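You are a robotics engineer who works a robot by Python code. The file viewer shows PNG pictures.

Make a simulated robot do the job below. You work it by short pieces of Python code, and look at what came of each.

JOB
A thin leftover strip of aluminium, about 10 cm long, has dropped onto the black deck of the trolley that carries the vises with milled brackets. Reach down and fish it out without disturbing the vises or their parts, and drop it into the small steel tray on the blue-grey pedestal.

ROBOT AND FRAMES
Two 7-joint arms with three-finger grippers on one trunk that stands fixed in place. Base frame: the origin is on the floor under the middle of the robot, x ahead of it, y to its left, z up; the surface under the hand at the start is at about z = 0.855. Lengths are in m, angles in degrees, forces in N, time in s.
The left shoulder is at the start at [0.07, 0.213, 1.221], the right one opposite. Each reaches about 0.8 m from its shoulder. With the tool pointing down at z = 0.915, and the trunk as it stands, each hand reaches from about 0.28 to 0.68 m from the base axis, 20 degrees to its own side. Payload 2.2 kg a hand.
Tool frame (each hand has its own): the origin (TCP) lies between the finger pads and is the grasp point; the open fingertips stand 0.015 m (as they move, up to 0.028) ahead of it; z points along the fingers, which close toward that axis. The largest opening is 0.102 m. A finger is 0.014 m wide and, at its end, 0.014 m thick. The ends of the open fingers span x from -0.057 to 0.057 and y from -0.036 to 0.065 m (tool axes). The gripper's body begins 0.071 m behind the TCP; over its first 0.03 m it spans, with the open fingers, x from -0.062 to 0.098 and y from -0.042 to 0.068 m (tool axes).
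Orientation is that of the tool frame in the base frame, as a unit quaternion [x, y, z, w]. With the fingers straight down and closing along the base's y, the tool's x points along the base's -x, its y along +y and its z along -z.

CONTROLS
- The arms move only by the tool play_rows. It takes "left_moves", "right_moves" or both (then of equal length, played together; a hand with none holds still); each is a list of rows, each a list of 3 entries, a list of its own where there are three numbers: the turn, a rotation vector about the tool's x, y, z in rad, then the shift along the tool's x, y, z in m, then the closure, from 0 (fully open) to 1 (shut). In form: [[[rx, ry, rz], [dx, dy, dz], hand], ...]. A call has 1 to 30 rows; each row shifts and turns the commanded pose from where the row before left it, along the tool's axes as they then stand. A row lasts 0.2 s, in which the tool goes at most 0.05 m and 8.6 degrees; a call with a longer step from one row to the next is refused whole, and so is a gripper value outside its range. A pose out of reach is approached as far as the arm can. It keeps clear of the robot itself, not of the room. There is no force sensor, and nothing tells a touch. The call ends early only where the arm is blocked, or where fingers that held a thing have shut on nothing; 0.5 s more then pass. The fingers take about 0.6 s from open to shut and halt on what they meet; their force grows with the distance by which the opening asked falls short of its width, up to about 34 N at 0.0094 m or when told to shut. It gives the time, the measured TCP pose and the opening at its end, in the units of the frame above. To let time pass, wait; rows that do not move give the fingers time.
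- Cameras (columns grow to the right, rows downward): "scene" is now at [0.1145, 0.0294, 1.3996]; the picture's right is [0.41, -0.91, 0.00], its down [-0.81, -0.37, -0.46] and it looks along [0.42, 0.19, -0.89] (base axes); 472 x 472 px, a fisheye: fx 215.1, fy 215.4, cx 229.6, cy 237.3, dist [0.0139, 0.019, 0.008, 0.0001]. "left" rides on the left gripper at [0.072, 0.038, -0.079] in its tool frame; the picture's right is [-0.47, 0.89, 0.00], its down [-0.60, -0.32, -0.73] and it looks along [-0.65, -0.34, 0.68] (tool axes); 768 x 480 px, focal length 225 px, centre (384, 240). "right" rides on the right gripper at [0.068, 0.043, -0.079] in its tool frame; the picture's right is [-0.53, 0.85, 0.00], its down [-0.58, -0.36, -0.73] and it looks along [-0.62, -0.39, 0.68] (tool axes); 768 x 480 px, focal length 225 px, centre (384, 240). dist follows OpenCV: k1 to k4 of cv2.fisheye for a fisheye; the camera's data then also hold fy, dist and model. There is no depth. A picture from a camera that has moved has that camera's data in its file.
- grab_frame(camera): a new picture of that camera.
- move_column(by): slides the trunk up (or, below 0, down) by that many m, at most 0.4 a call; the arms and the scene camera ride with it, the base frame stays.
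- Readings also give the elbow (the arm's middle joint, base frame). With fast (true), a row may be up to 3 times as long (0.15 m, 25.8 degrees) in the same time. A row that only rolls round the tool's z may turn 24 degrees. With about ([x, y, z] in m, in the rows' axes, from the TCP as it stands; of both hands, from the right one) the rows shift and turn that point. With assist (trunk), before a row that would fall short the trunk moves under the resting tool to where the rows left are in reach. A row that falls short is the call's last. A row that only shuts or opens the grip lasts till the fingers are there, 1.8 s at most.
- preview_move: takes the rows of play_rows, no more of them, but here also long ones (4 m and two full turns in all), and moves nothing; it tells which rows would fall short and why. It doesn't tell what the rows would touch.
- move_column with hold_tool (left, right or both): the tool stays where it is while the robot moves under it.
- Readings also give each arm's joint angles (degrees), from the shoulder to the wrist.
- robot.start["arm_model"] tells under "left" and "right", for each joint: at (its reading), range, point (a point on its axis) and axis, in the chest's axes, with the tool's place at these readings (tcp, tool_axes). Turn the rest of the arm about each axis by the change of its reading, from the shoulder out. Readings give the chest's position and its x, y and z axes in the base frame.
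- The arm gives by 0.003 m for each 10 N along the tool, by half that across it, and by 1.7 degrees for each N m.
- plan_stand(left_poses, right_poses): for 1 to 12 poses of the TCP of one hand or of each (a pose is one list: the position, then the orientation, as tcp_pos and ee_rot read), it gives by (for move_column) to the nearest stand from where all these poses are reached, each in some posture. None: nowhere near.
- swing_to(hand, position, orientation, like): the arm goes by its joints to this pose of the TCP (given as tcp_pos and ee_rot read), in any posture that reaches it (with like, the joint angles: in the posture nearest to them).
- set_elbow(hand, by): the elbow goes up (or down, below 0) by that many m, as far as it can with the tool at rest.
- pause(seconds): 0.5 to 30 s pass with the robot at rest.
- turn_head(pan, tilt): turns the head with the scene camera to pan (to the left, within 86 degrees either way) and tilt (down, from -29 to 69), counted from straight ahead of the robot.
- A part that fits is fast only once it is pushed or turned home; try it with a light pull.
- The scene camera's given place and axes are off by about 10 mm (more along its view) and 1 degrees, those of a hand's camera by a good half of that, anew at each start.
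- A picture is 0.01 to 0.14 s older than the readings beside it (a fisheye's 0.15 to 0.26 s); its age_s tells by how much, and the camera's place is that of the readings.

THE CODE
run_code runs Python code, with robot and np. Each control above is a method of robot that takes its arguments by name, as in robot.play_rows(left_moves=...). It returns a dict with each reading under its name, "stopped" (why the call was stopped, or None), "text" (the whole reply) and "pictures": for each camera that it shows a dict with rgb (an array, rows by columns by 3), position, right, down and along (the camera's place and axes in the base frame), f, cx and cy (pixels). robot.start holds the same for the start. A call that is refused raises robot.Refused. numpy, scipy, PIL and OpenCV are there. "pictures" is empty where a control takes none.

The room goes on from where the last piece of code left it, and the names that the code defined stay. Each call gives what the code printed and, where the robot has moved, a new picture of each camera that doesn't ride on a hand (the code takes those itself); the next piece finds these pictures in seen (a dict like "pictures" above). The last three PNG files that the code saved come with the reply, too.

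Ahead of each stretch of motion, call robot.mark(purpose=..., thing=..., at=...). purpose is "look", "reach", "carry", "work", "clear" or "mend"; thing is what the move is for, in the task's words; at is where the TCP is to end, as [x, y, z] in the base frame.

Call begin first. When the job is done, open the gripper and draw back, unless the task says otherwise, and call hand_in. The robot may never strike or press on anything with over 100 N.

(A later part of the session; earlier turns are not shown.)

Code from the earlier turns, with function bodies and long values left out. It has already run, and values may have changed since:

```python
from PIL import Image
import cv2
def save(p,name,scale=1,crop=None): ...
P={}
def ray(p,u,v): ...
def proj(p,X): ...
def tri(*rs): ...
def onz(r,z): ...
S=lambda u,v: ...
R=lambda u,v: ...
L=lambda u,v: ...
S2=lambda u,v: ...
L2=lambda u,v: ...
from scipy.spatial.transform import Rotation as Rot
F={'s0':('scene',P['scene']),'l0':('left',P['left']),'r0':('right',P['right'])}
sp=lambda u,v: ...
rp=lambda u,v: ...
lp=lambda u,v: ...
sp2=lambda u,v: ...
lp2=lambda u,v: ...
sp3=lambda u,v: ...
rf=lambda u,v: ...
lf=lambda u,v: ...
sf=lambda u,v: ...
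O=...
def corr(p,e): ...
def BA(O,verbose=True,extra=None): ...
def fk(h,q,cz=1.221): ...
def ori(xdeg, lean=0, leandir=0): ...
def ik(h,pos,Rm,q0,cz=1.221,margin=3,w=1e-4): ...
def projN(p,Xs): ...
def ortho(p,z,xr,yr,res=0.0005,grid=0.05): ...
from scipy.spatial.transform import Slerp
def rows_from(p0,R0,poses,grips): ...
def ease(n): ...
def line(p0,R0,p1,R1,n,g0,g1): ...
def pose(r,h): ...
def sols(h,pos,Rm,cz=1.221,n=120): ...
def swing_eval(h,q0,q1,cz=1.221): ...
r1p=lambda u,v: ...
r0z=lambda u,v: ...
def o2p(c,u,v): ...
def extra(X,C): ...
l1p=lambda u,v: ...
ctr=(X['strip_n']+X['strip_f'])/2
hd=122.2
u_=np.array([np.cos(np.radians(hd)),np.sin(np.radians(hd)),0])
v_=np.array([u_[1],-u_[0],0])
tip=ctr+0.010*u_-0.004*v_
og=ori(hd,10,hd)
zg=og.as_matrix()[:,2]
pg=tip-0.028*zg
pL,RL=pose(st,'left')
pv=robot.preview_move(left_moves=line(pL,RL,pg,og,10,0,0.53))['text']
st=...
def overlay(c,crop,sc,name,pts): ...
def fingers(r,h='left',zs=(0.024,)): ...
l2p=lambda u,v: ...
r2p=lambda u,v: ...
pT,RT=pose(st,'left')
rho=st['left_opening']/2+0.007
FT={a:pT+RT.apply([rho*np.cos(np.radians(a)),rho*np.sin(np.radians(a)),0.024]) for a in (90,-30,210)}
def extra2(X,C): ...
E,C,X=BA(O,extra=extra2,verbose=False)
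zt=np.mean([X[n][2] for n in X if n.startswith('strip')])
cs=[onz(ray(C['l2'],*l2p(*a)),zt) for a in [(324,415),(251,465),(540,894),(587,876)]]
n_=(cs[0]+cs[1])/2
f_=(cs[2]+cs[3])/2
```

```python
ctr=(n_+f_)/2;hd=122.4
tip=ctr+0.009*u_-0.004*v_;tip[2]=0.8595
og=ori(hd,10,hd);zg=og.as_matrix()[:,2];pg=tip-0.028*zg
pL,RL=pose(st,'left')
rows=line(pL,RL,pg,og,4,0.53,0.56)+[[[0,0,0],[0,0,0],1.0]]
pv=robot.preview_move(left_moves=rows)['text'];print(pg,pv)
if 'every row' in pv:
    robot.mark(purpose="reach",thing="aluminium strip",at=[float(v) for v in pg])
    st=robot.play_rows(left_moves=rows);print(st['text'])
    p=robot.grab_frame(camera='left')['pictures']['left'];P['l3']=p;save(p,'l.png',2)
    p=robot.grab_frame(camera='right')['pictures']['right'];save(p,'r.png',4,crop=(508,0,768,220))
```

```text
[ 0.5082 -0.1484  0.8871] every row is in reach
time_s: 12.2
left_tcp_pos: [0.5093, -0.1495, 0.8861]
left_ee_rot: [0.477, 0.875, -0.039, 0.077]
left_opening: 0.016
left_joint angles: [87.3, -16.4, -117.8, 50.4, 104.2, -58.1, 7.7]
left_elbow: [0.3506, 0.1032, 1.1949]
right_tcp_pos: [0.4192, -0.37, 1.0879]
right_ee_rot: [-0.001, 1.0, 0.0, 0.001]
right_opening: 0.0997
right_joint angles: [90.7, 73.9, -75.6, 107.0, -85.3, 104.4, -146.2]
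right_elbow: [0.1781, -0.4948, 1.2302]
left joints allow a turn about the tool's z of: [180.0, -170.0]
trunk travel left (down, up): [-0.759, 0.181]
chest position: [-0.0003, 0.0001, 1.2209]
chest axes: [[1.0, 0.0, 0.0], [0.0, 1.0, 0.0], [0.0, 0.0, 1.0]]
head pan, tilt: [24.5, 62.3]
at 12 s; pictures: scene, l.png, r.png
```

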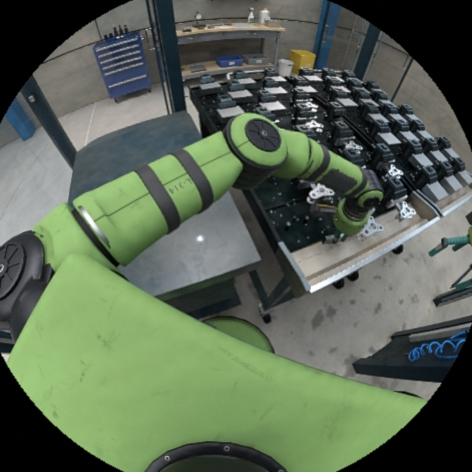

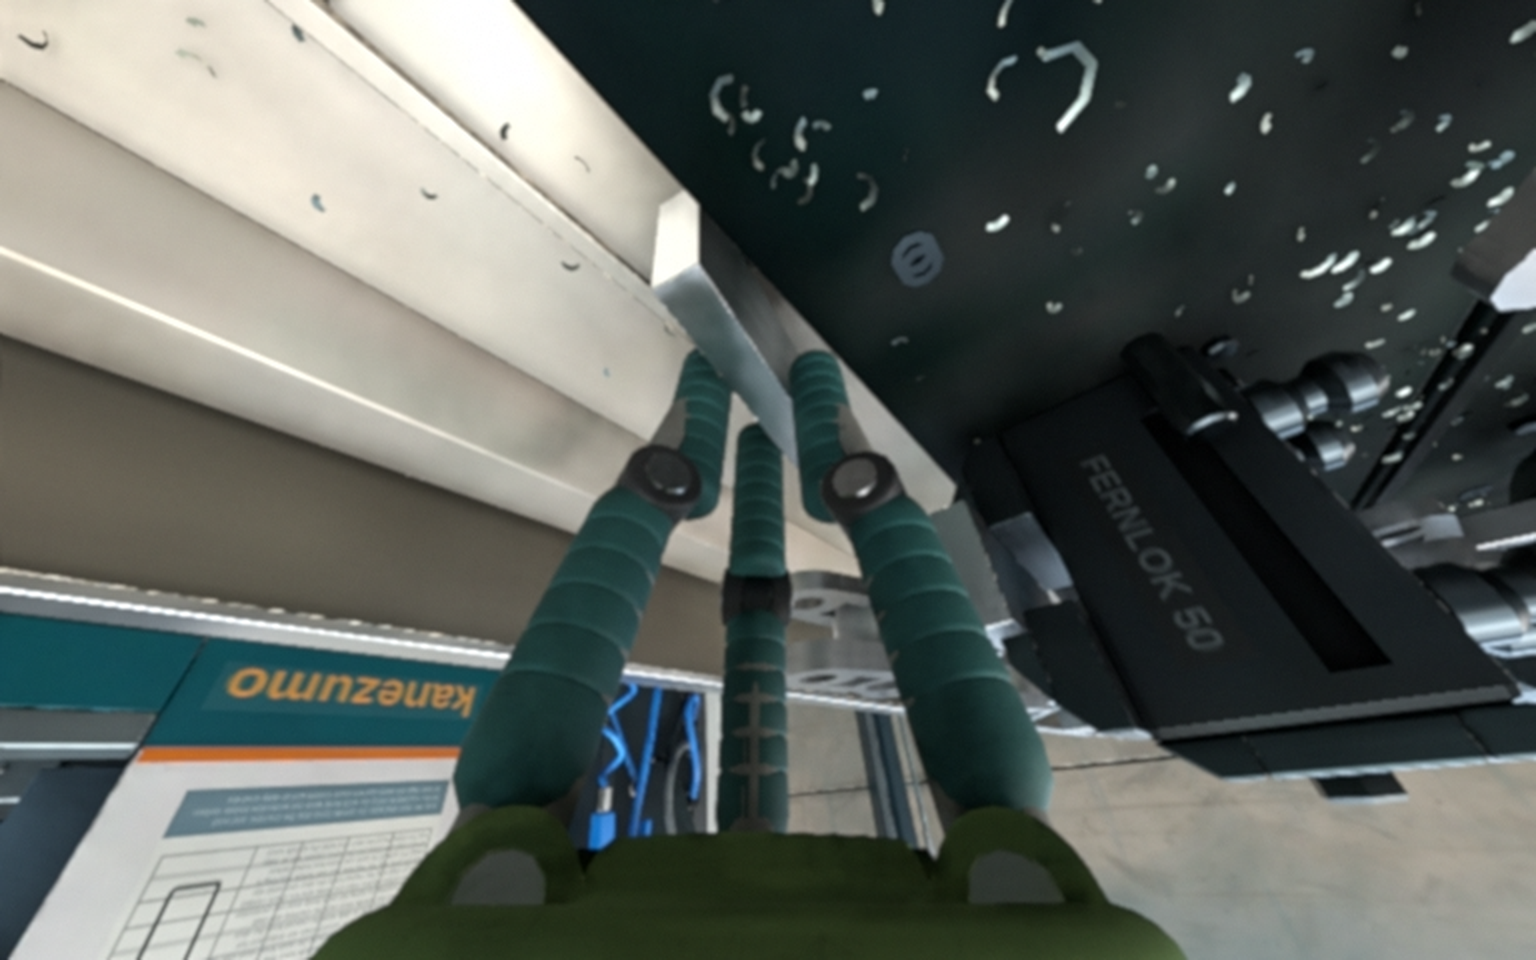

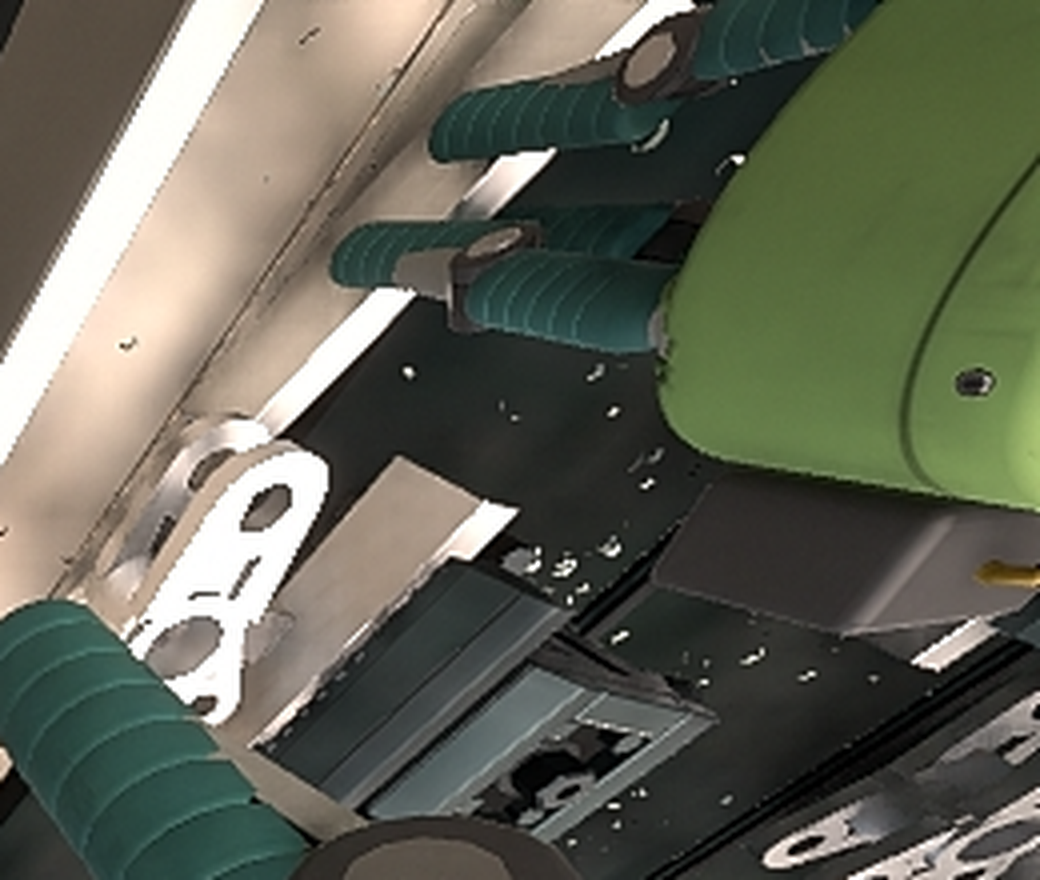

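```python
from scipy.interpolate import BSpline
def spline(ctrl,N=400):
    ctrl=np.array(ctrl);k=min(3,len(ctrl)-1);t=np.r_[[0]*k,np.linspace(0,1,len(ctrl)-k+1),[1]*k]
    pts=BSpline(t,ctrl,k)(np.linspace(0,1,N));s=np.r_[0,np.cumsum(np.linalg.norm(np.diff(pts,axis=0),axis=1))]
    return pts,s
def sample(pts,s,steps):
    c=np.cumsum(steps);c=c/c[-1]*s[-1]
    return np.array([np.interp(c,s,pts[:,i]) for i in range(3)]).T,c/s[-1]
pL,RL=pose(st,'left')
strip_in_tool=RL.inv().apply(np.array([ctr[0],ctr[1],0.8615])-pL);print(strip_in_tool)
ot=ori(135,10,135)
tray=np.array([0.550,0.441])
pa=np.r_[tray,0.905]-ot.apply(strip_in_tool)
pts,s=spline([pL,pL+0.006*u_+[0,0,0.012],pL+0.035*u_+[0,0,0.045],[0.478,-0.07,1.0],[0.48,0.15,1.01],[0.53,0.40,1.0],pa])
steps=[.006,.012,.02,.028,.035,.04]+[.043]*11+[.038,.03,.02,.01]
ps,fr=sample(pts,s,steps);print(s[-1],sum(steps));print(ps)
sl=Slerp([0,1],Rot.concatenate([RL,ot]))
rows=rows_from(pL,RL,[(p_,sl(float(np.clip((f-0.12)/0.8,0,1)))) for p_,f in zip(ps,fr)],[1.0]*len(ps))
pv=robot.preview_move(left_moves=rows+line(pa,ot,pa-[0,0,0.085],ot,4,1,1))['text'];print(pv)
if 'every row' in pv:
    robot.mark(purpose="carry",thing="aluminium strip to the small steel tray",at=[float(v) for v in pa-[0,0,0.08]])
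    st=robot.play_rows(left_moves=rows);print(st['text'],pa)
    p=robot.grab_frame(camera='left')['pictures']['left'];F['l4']=('left',p);save(p,'l.png',2)
    p=robot.grab_frame(camera='scene')['pictures']['scene'];F['s4']=('scene',p);save(p,'s.png',8,crop=(110,90,250,220))
```

```text
[-0.0079  0.0034  0.0264]
0.6728912437113015 0.712
[[ 0.5078 -0.1471  0.891 ]
 [ 0.5045 -0.1417  0.9004]
 [ 0.4989 -0.1315  0.9153]
 [ 0.4919 -0.1165  0.936 ]
 [ 0.4857 -0.0956  0.9607]
 [ 0.4817 -0.0646  0.9816]
 [ 0.48   -0.026   0.9941]
 [ 0.4799  0.0141  1.0004]
 [ 0.4812  0.0546  1.0037]
 [ 0.4838  0.0951  1.0053]
 [ 0.4875  0.1356  1.0059]
 [ 0.4922  0.1759  1.0058]
 [ 0.4978  0.2162  1.0051]
 [ 0.5041  0.2563  1.0033]
 [ 0.5108  0.2962  0.9995]
 [ 0.5178  0.3356  0.9928]
 [ 0.5249  0.3741  0.9819]
 [ 0.531   0.4062  0.9671]
 [ 0.5353  0.4289  0.9507]
 [ 0.5378  0.4418  0.9371]
 [ 0.5389  0.4473  0.9296]]
every row is in reach
time_s: 16.9
left_tcp_pos: [0.5435, 0.4488, 0.9272]
left_ee_rot: [0.383, 0.92, -0.035, 0.082]
left_opening: 0.0154
left_joint angles: [94.8, 58.4, -117.3, 63.0, 111.3, -63.6, -46.6]
left_elbow: [0.2501, 0.4566, 1.2228]
right_tcp_pos: [0.4192, -0.3699, 1.088]
right_ee_rot: [-0.001, 1.0, 0.0, 0.001]
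right_opening: 0.0997
right_joint angles: [90.8, 73.9, -75.5, 107.0, -85.2, 104.5, -146.2]
right_elbow: [0.1788, -0.4943, 1.23]
left joints allow a turn about the tool's z of: [120.0, -220.0]
trunk travel left (down, up): [-0.759, 0.181]
chest position: [0.0001, 0.0003, 1.2209]
chest axes: [[1.0, 0.0, 0.0], [0.0, 1.0, -0.0002], [0.0, 0.0002, 1.0]]
head pan, tilt: [24.5, 62.3] [0.5389 0.4473 0.9296]
at 17 s; pictures: scene, l.png, s.png
```

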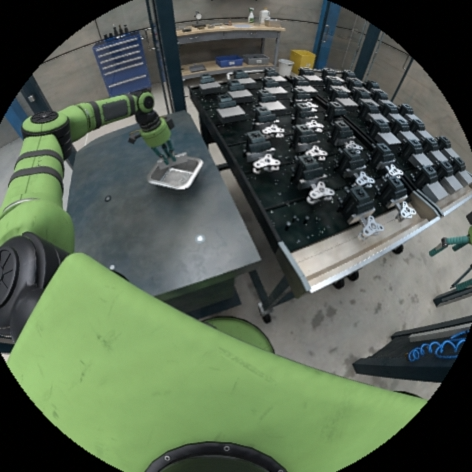

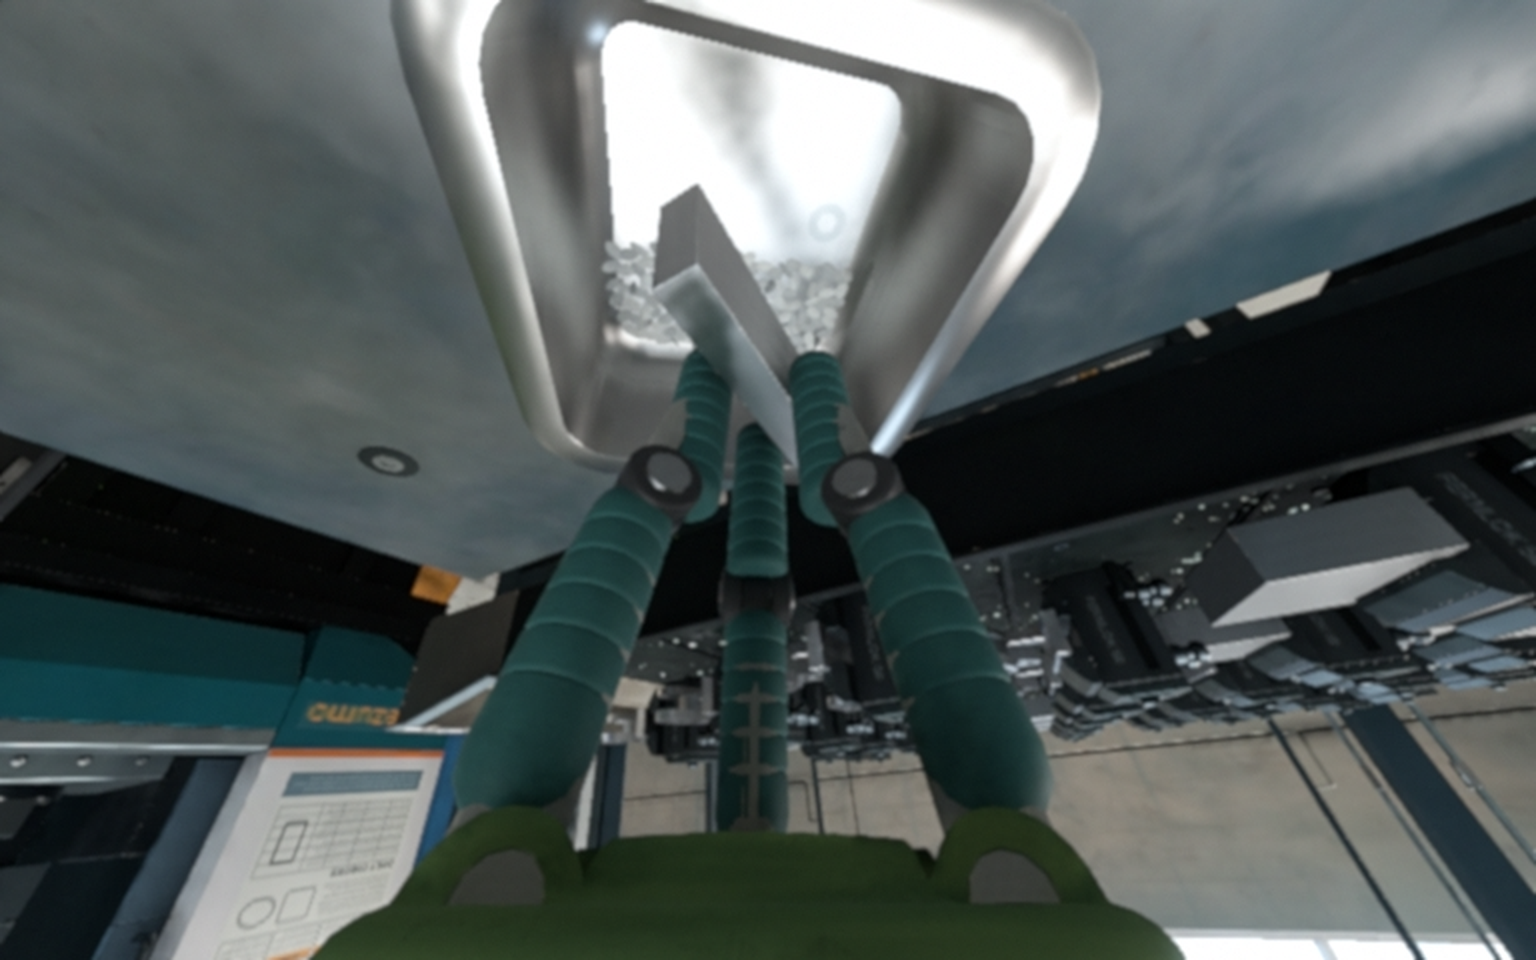

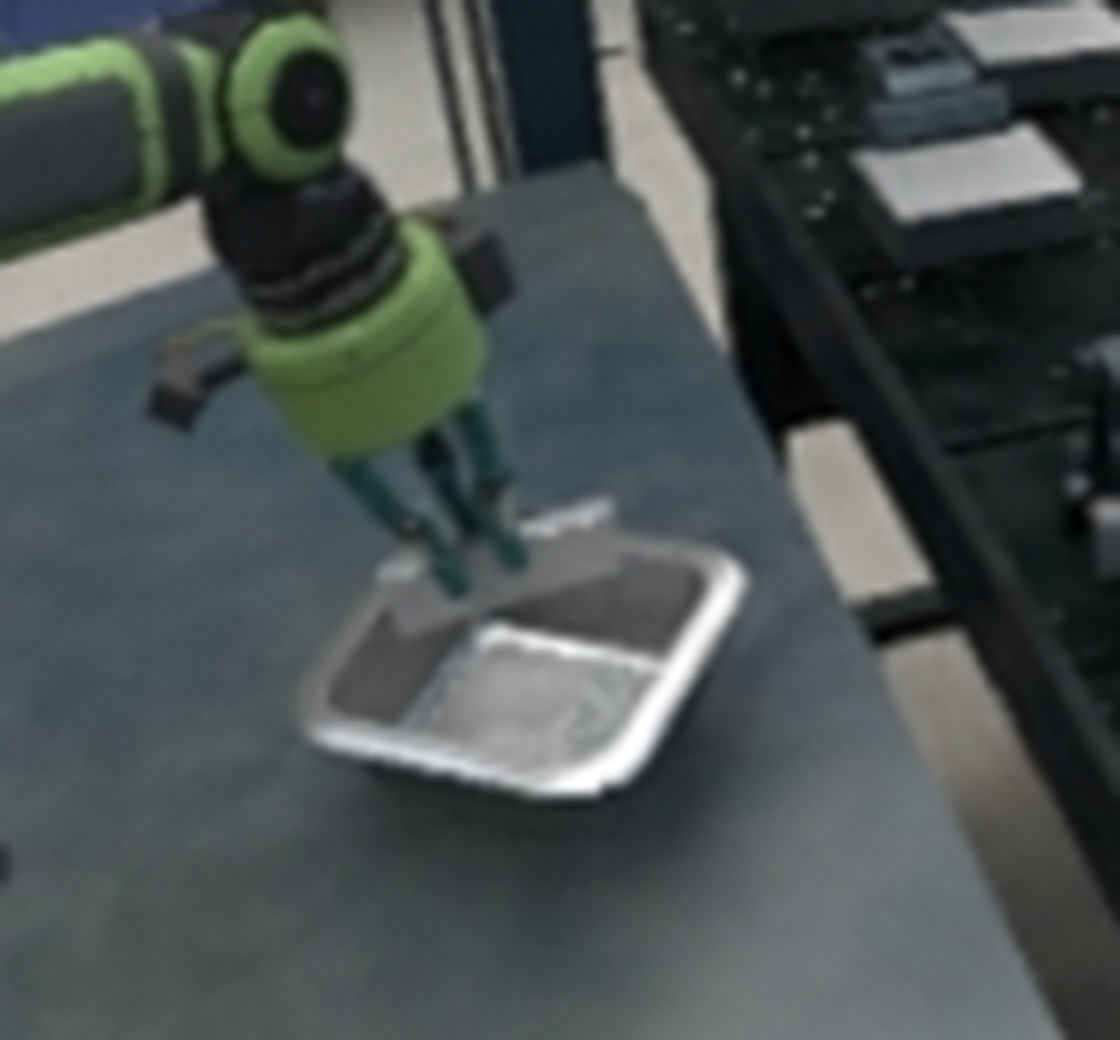

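```python
C4=corr(F['l4'][1],E['left'])
print('ring',tri(ray(C4,*rf(826,222)),ray(C['l0'],*lp2(478,515))))
print('floor fl',tri(ray(C4,*rf(897,88)),ray(C['l0'],*lp2(622,480))))
zb=tri(ray(C4,*rf(826,222)),ray(C['l0'],*lp2(478,515)))[0][2]
ims=[np.hstack([ortho(c,z,(0.44,0.66),(0.33,0.55),0.0004,grid=0.02) for c in (C4,C['l0'])]) for z in (zb,0.86)]
Image.fromarray(np.vstack(ims)).save('o.png')
pL,RL=pose(st,'left');print('strip ctr',pL+RL.apply(strip_in_tool))
top=onz(ray(C4,*rf(699,264)),(pL+RL.apply(strip_in_tool))[2]+0.008);print(top,tri(ray(C4,*rf(698,184)),(top,np.array([0,0,1.]))))
```

```text
ring (array([0.5785, 0.4513, 0.7989]), [0.0002, 0.0002])
floor fl (array([0.5866, 0.4974, 0.8002]), [0.0026, 0.0026])
strip ctr [0.5547 0.4423 0.9026]
[0.5203 0.4836 0.9106] (array([0.5201, 0.4835, 0.8792]), [0.0001, 0.0001])
at 17 s; pictures: o.png
```

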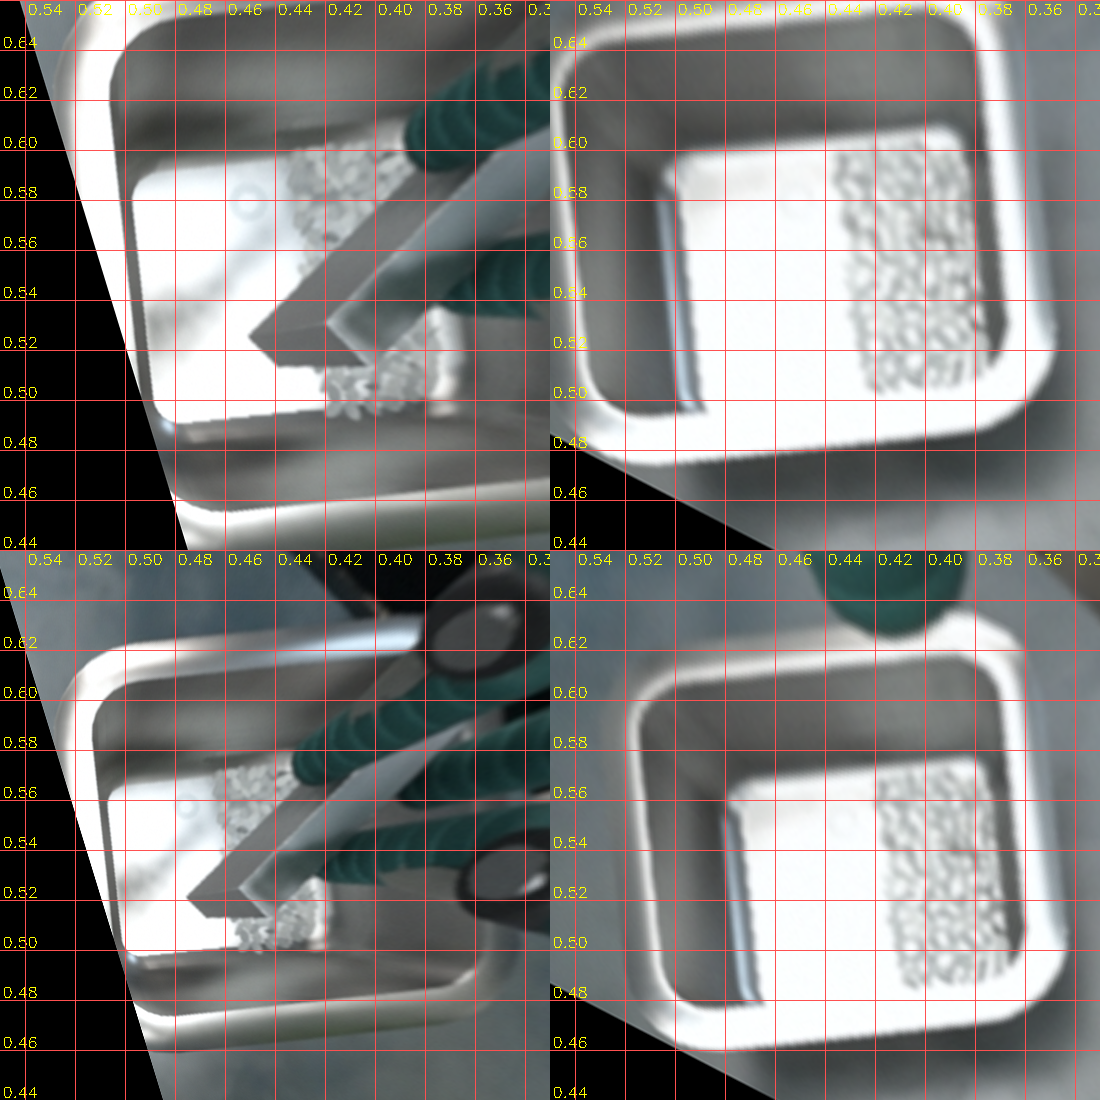

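```python
pd=pL+[-0.0065,-0.002,-0.068]
pu=pd+[-0.045,0.0,0.15]
down=line(pL,RL,pd,RL,5,1,1)
pts,s=spline([pd,pd+[-0.003,0.003,0.05],pd+[-0.012,0.004,0.10],pu]);ps,fr=sample(pts,s,[.01,.022,.032,.036,.03,.02,.01])
up=[[[0,0,0],[0,0,0],0.55]]+rows_from(pd,RL,[(p_,RL) for p_ in ps],[.55,.55,.5,.3,.1,0,0])
pv=robot.preview_move(left_moves=down+up)['text'];print(pv)
if 'every row' in pv:
    robot.mark(purpose="carry",thing="aluminium strip into the small steel tray",at=[float(v) for v in pd])
    st=robot.play_rows(left_moves=down);print(st['left_tcp_pos'],st['left_opening'],st['stopped'],pd)
    if st['stopped'] is None and np.linalg.norm(np.array(st['left_tcp_pos'])-pd)<0.008:
        robot.mark(purpose="clear",thing="aluminium strip in the small steel tray",at=[float(v) for v in pu])
        st=robot.play_rows(left_moves=up);print(st['text'])
    p=robot.grab_frame(camera='left')['pictures']['left'];P['l5']=p;save(p,'l.png',2)
    p=robot.grab_frame(camera='scene')['pictures']['scene'];P['s5']=p;save(p,'s.png',8,crop=(110,90,250,220))
    a=Image.fromarray(np.hstack([P['scene']['rgb'][100:300,230:450],p['rgb'][100:300,230:450]]));a.resize((a.width*3,a.height*3),Image.LANCZOS).save('cmp.png')
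```

```text
every row is in reach
[0.5388, 0.4469, 0.8592] 0.0154 None [0.537  0.4468 0.8592]
time_s: 20.8
left_tcp_pos: [0.4911, 0.4474, 1.0119]
left_ee_rot: [0.383, 0.919, -0.036, 0.081]
left_opening: 0.0998
left_joint angles: [110.8, 71.4, -117.5, 82.6, 103.9, -75.2, -37.1]
left_elbow: [0.1875, 0.4902, 1.2521]
right_tcp_pos: [0.419, -0.3699, 1.088]
right_ee_rot: [-0.001, 1.0, 0.0, 0.001]
right_opening: 0.0997
right_joint angles: [90.8, 73.9, -75.5, 107.0, -85.2, 104.5, -146.2]
right_elbow: [0.1806, -0.4938, 1.2308]
left joints allow a turn about the tool's z of: [130.0, -210.0]
trunk travel left (down, up): [-0.759, 0.181]
chest position: [-0.0, 0.0002, 1.2221]
chest axes: [[1.0, 0.0, 0.0001], [0.0, 1.0, 0.0001], [-0.0001, -0.0001, 1.0]]
head pan, tilt: [24.5, 62.3]
at 21 s; pictures: scene, l.png, s.png, cmp.png
```

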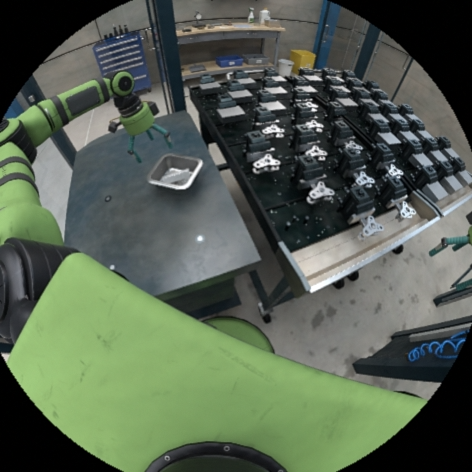

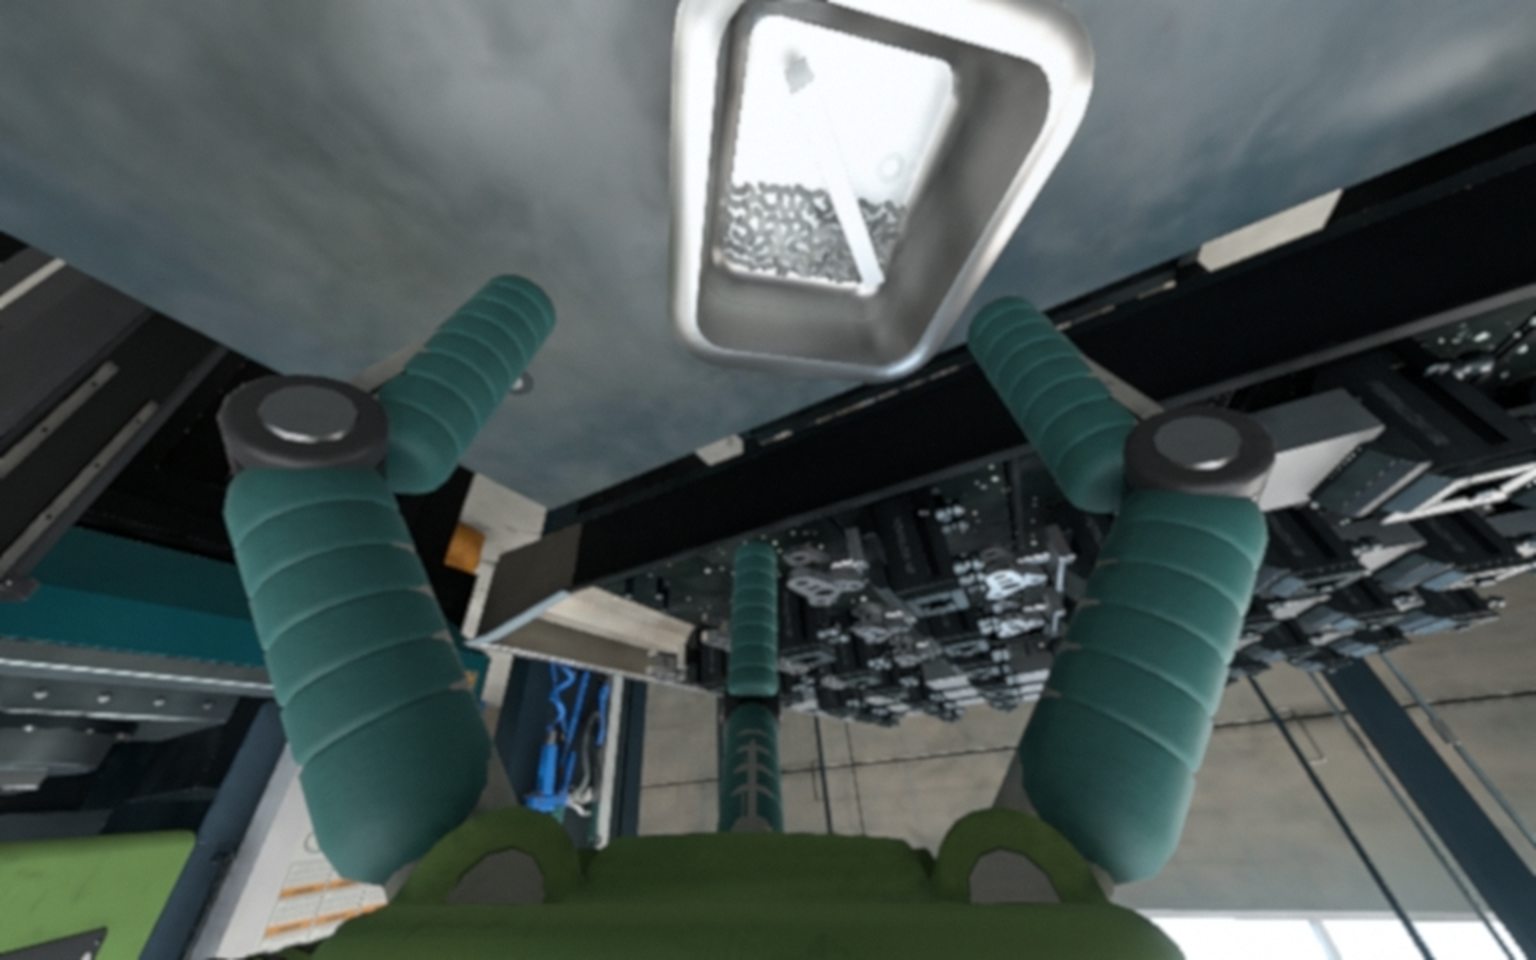

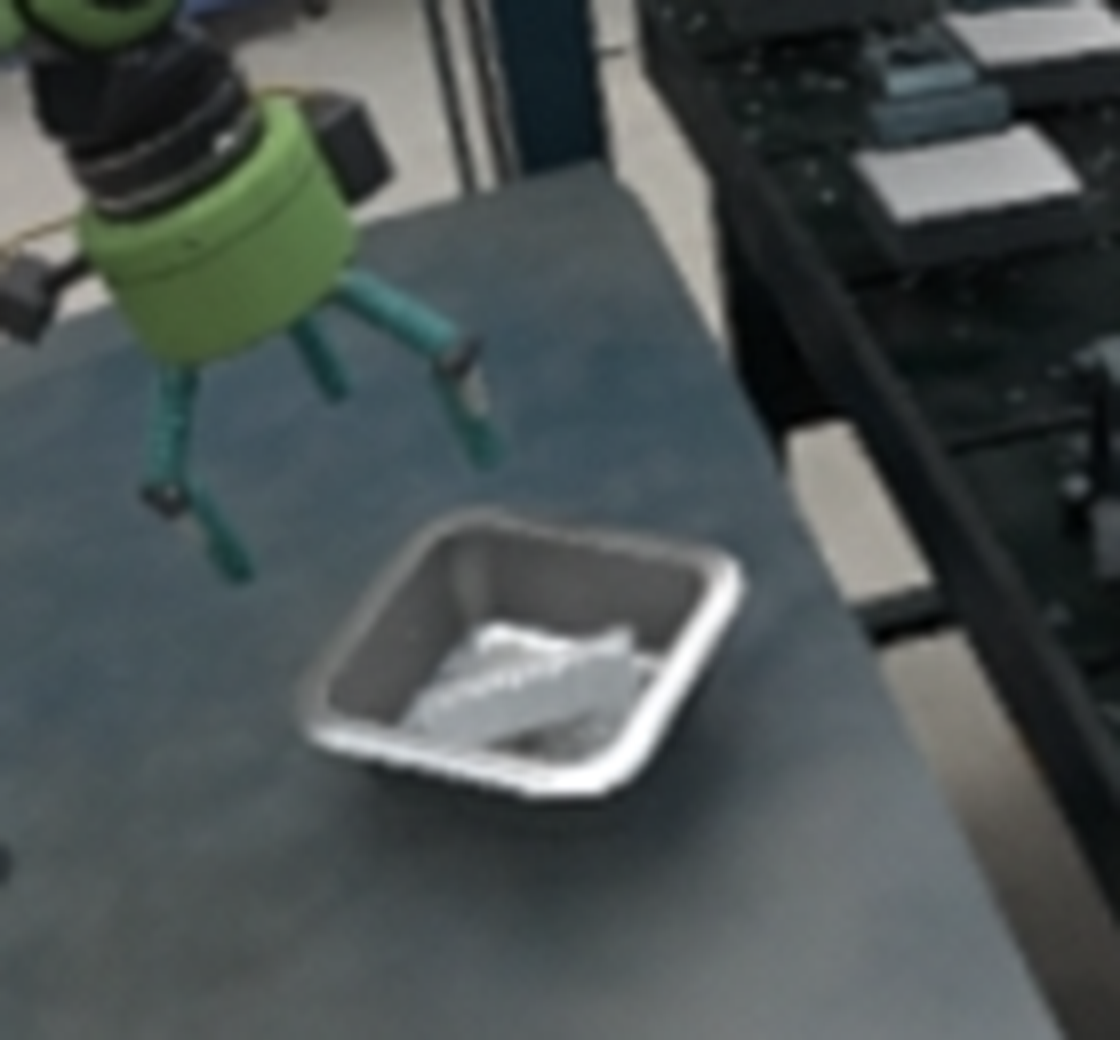

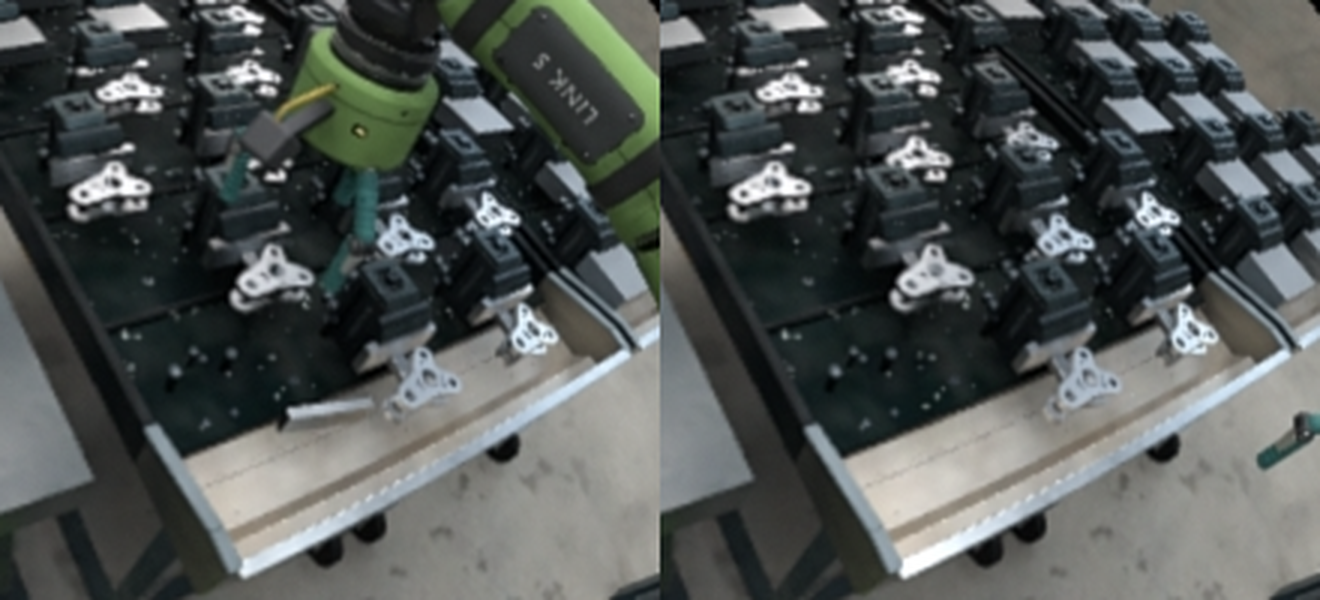

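Request:
hand_in()

```text
Handed in.
```

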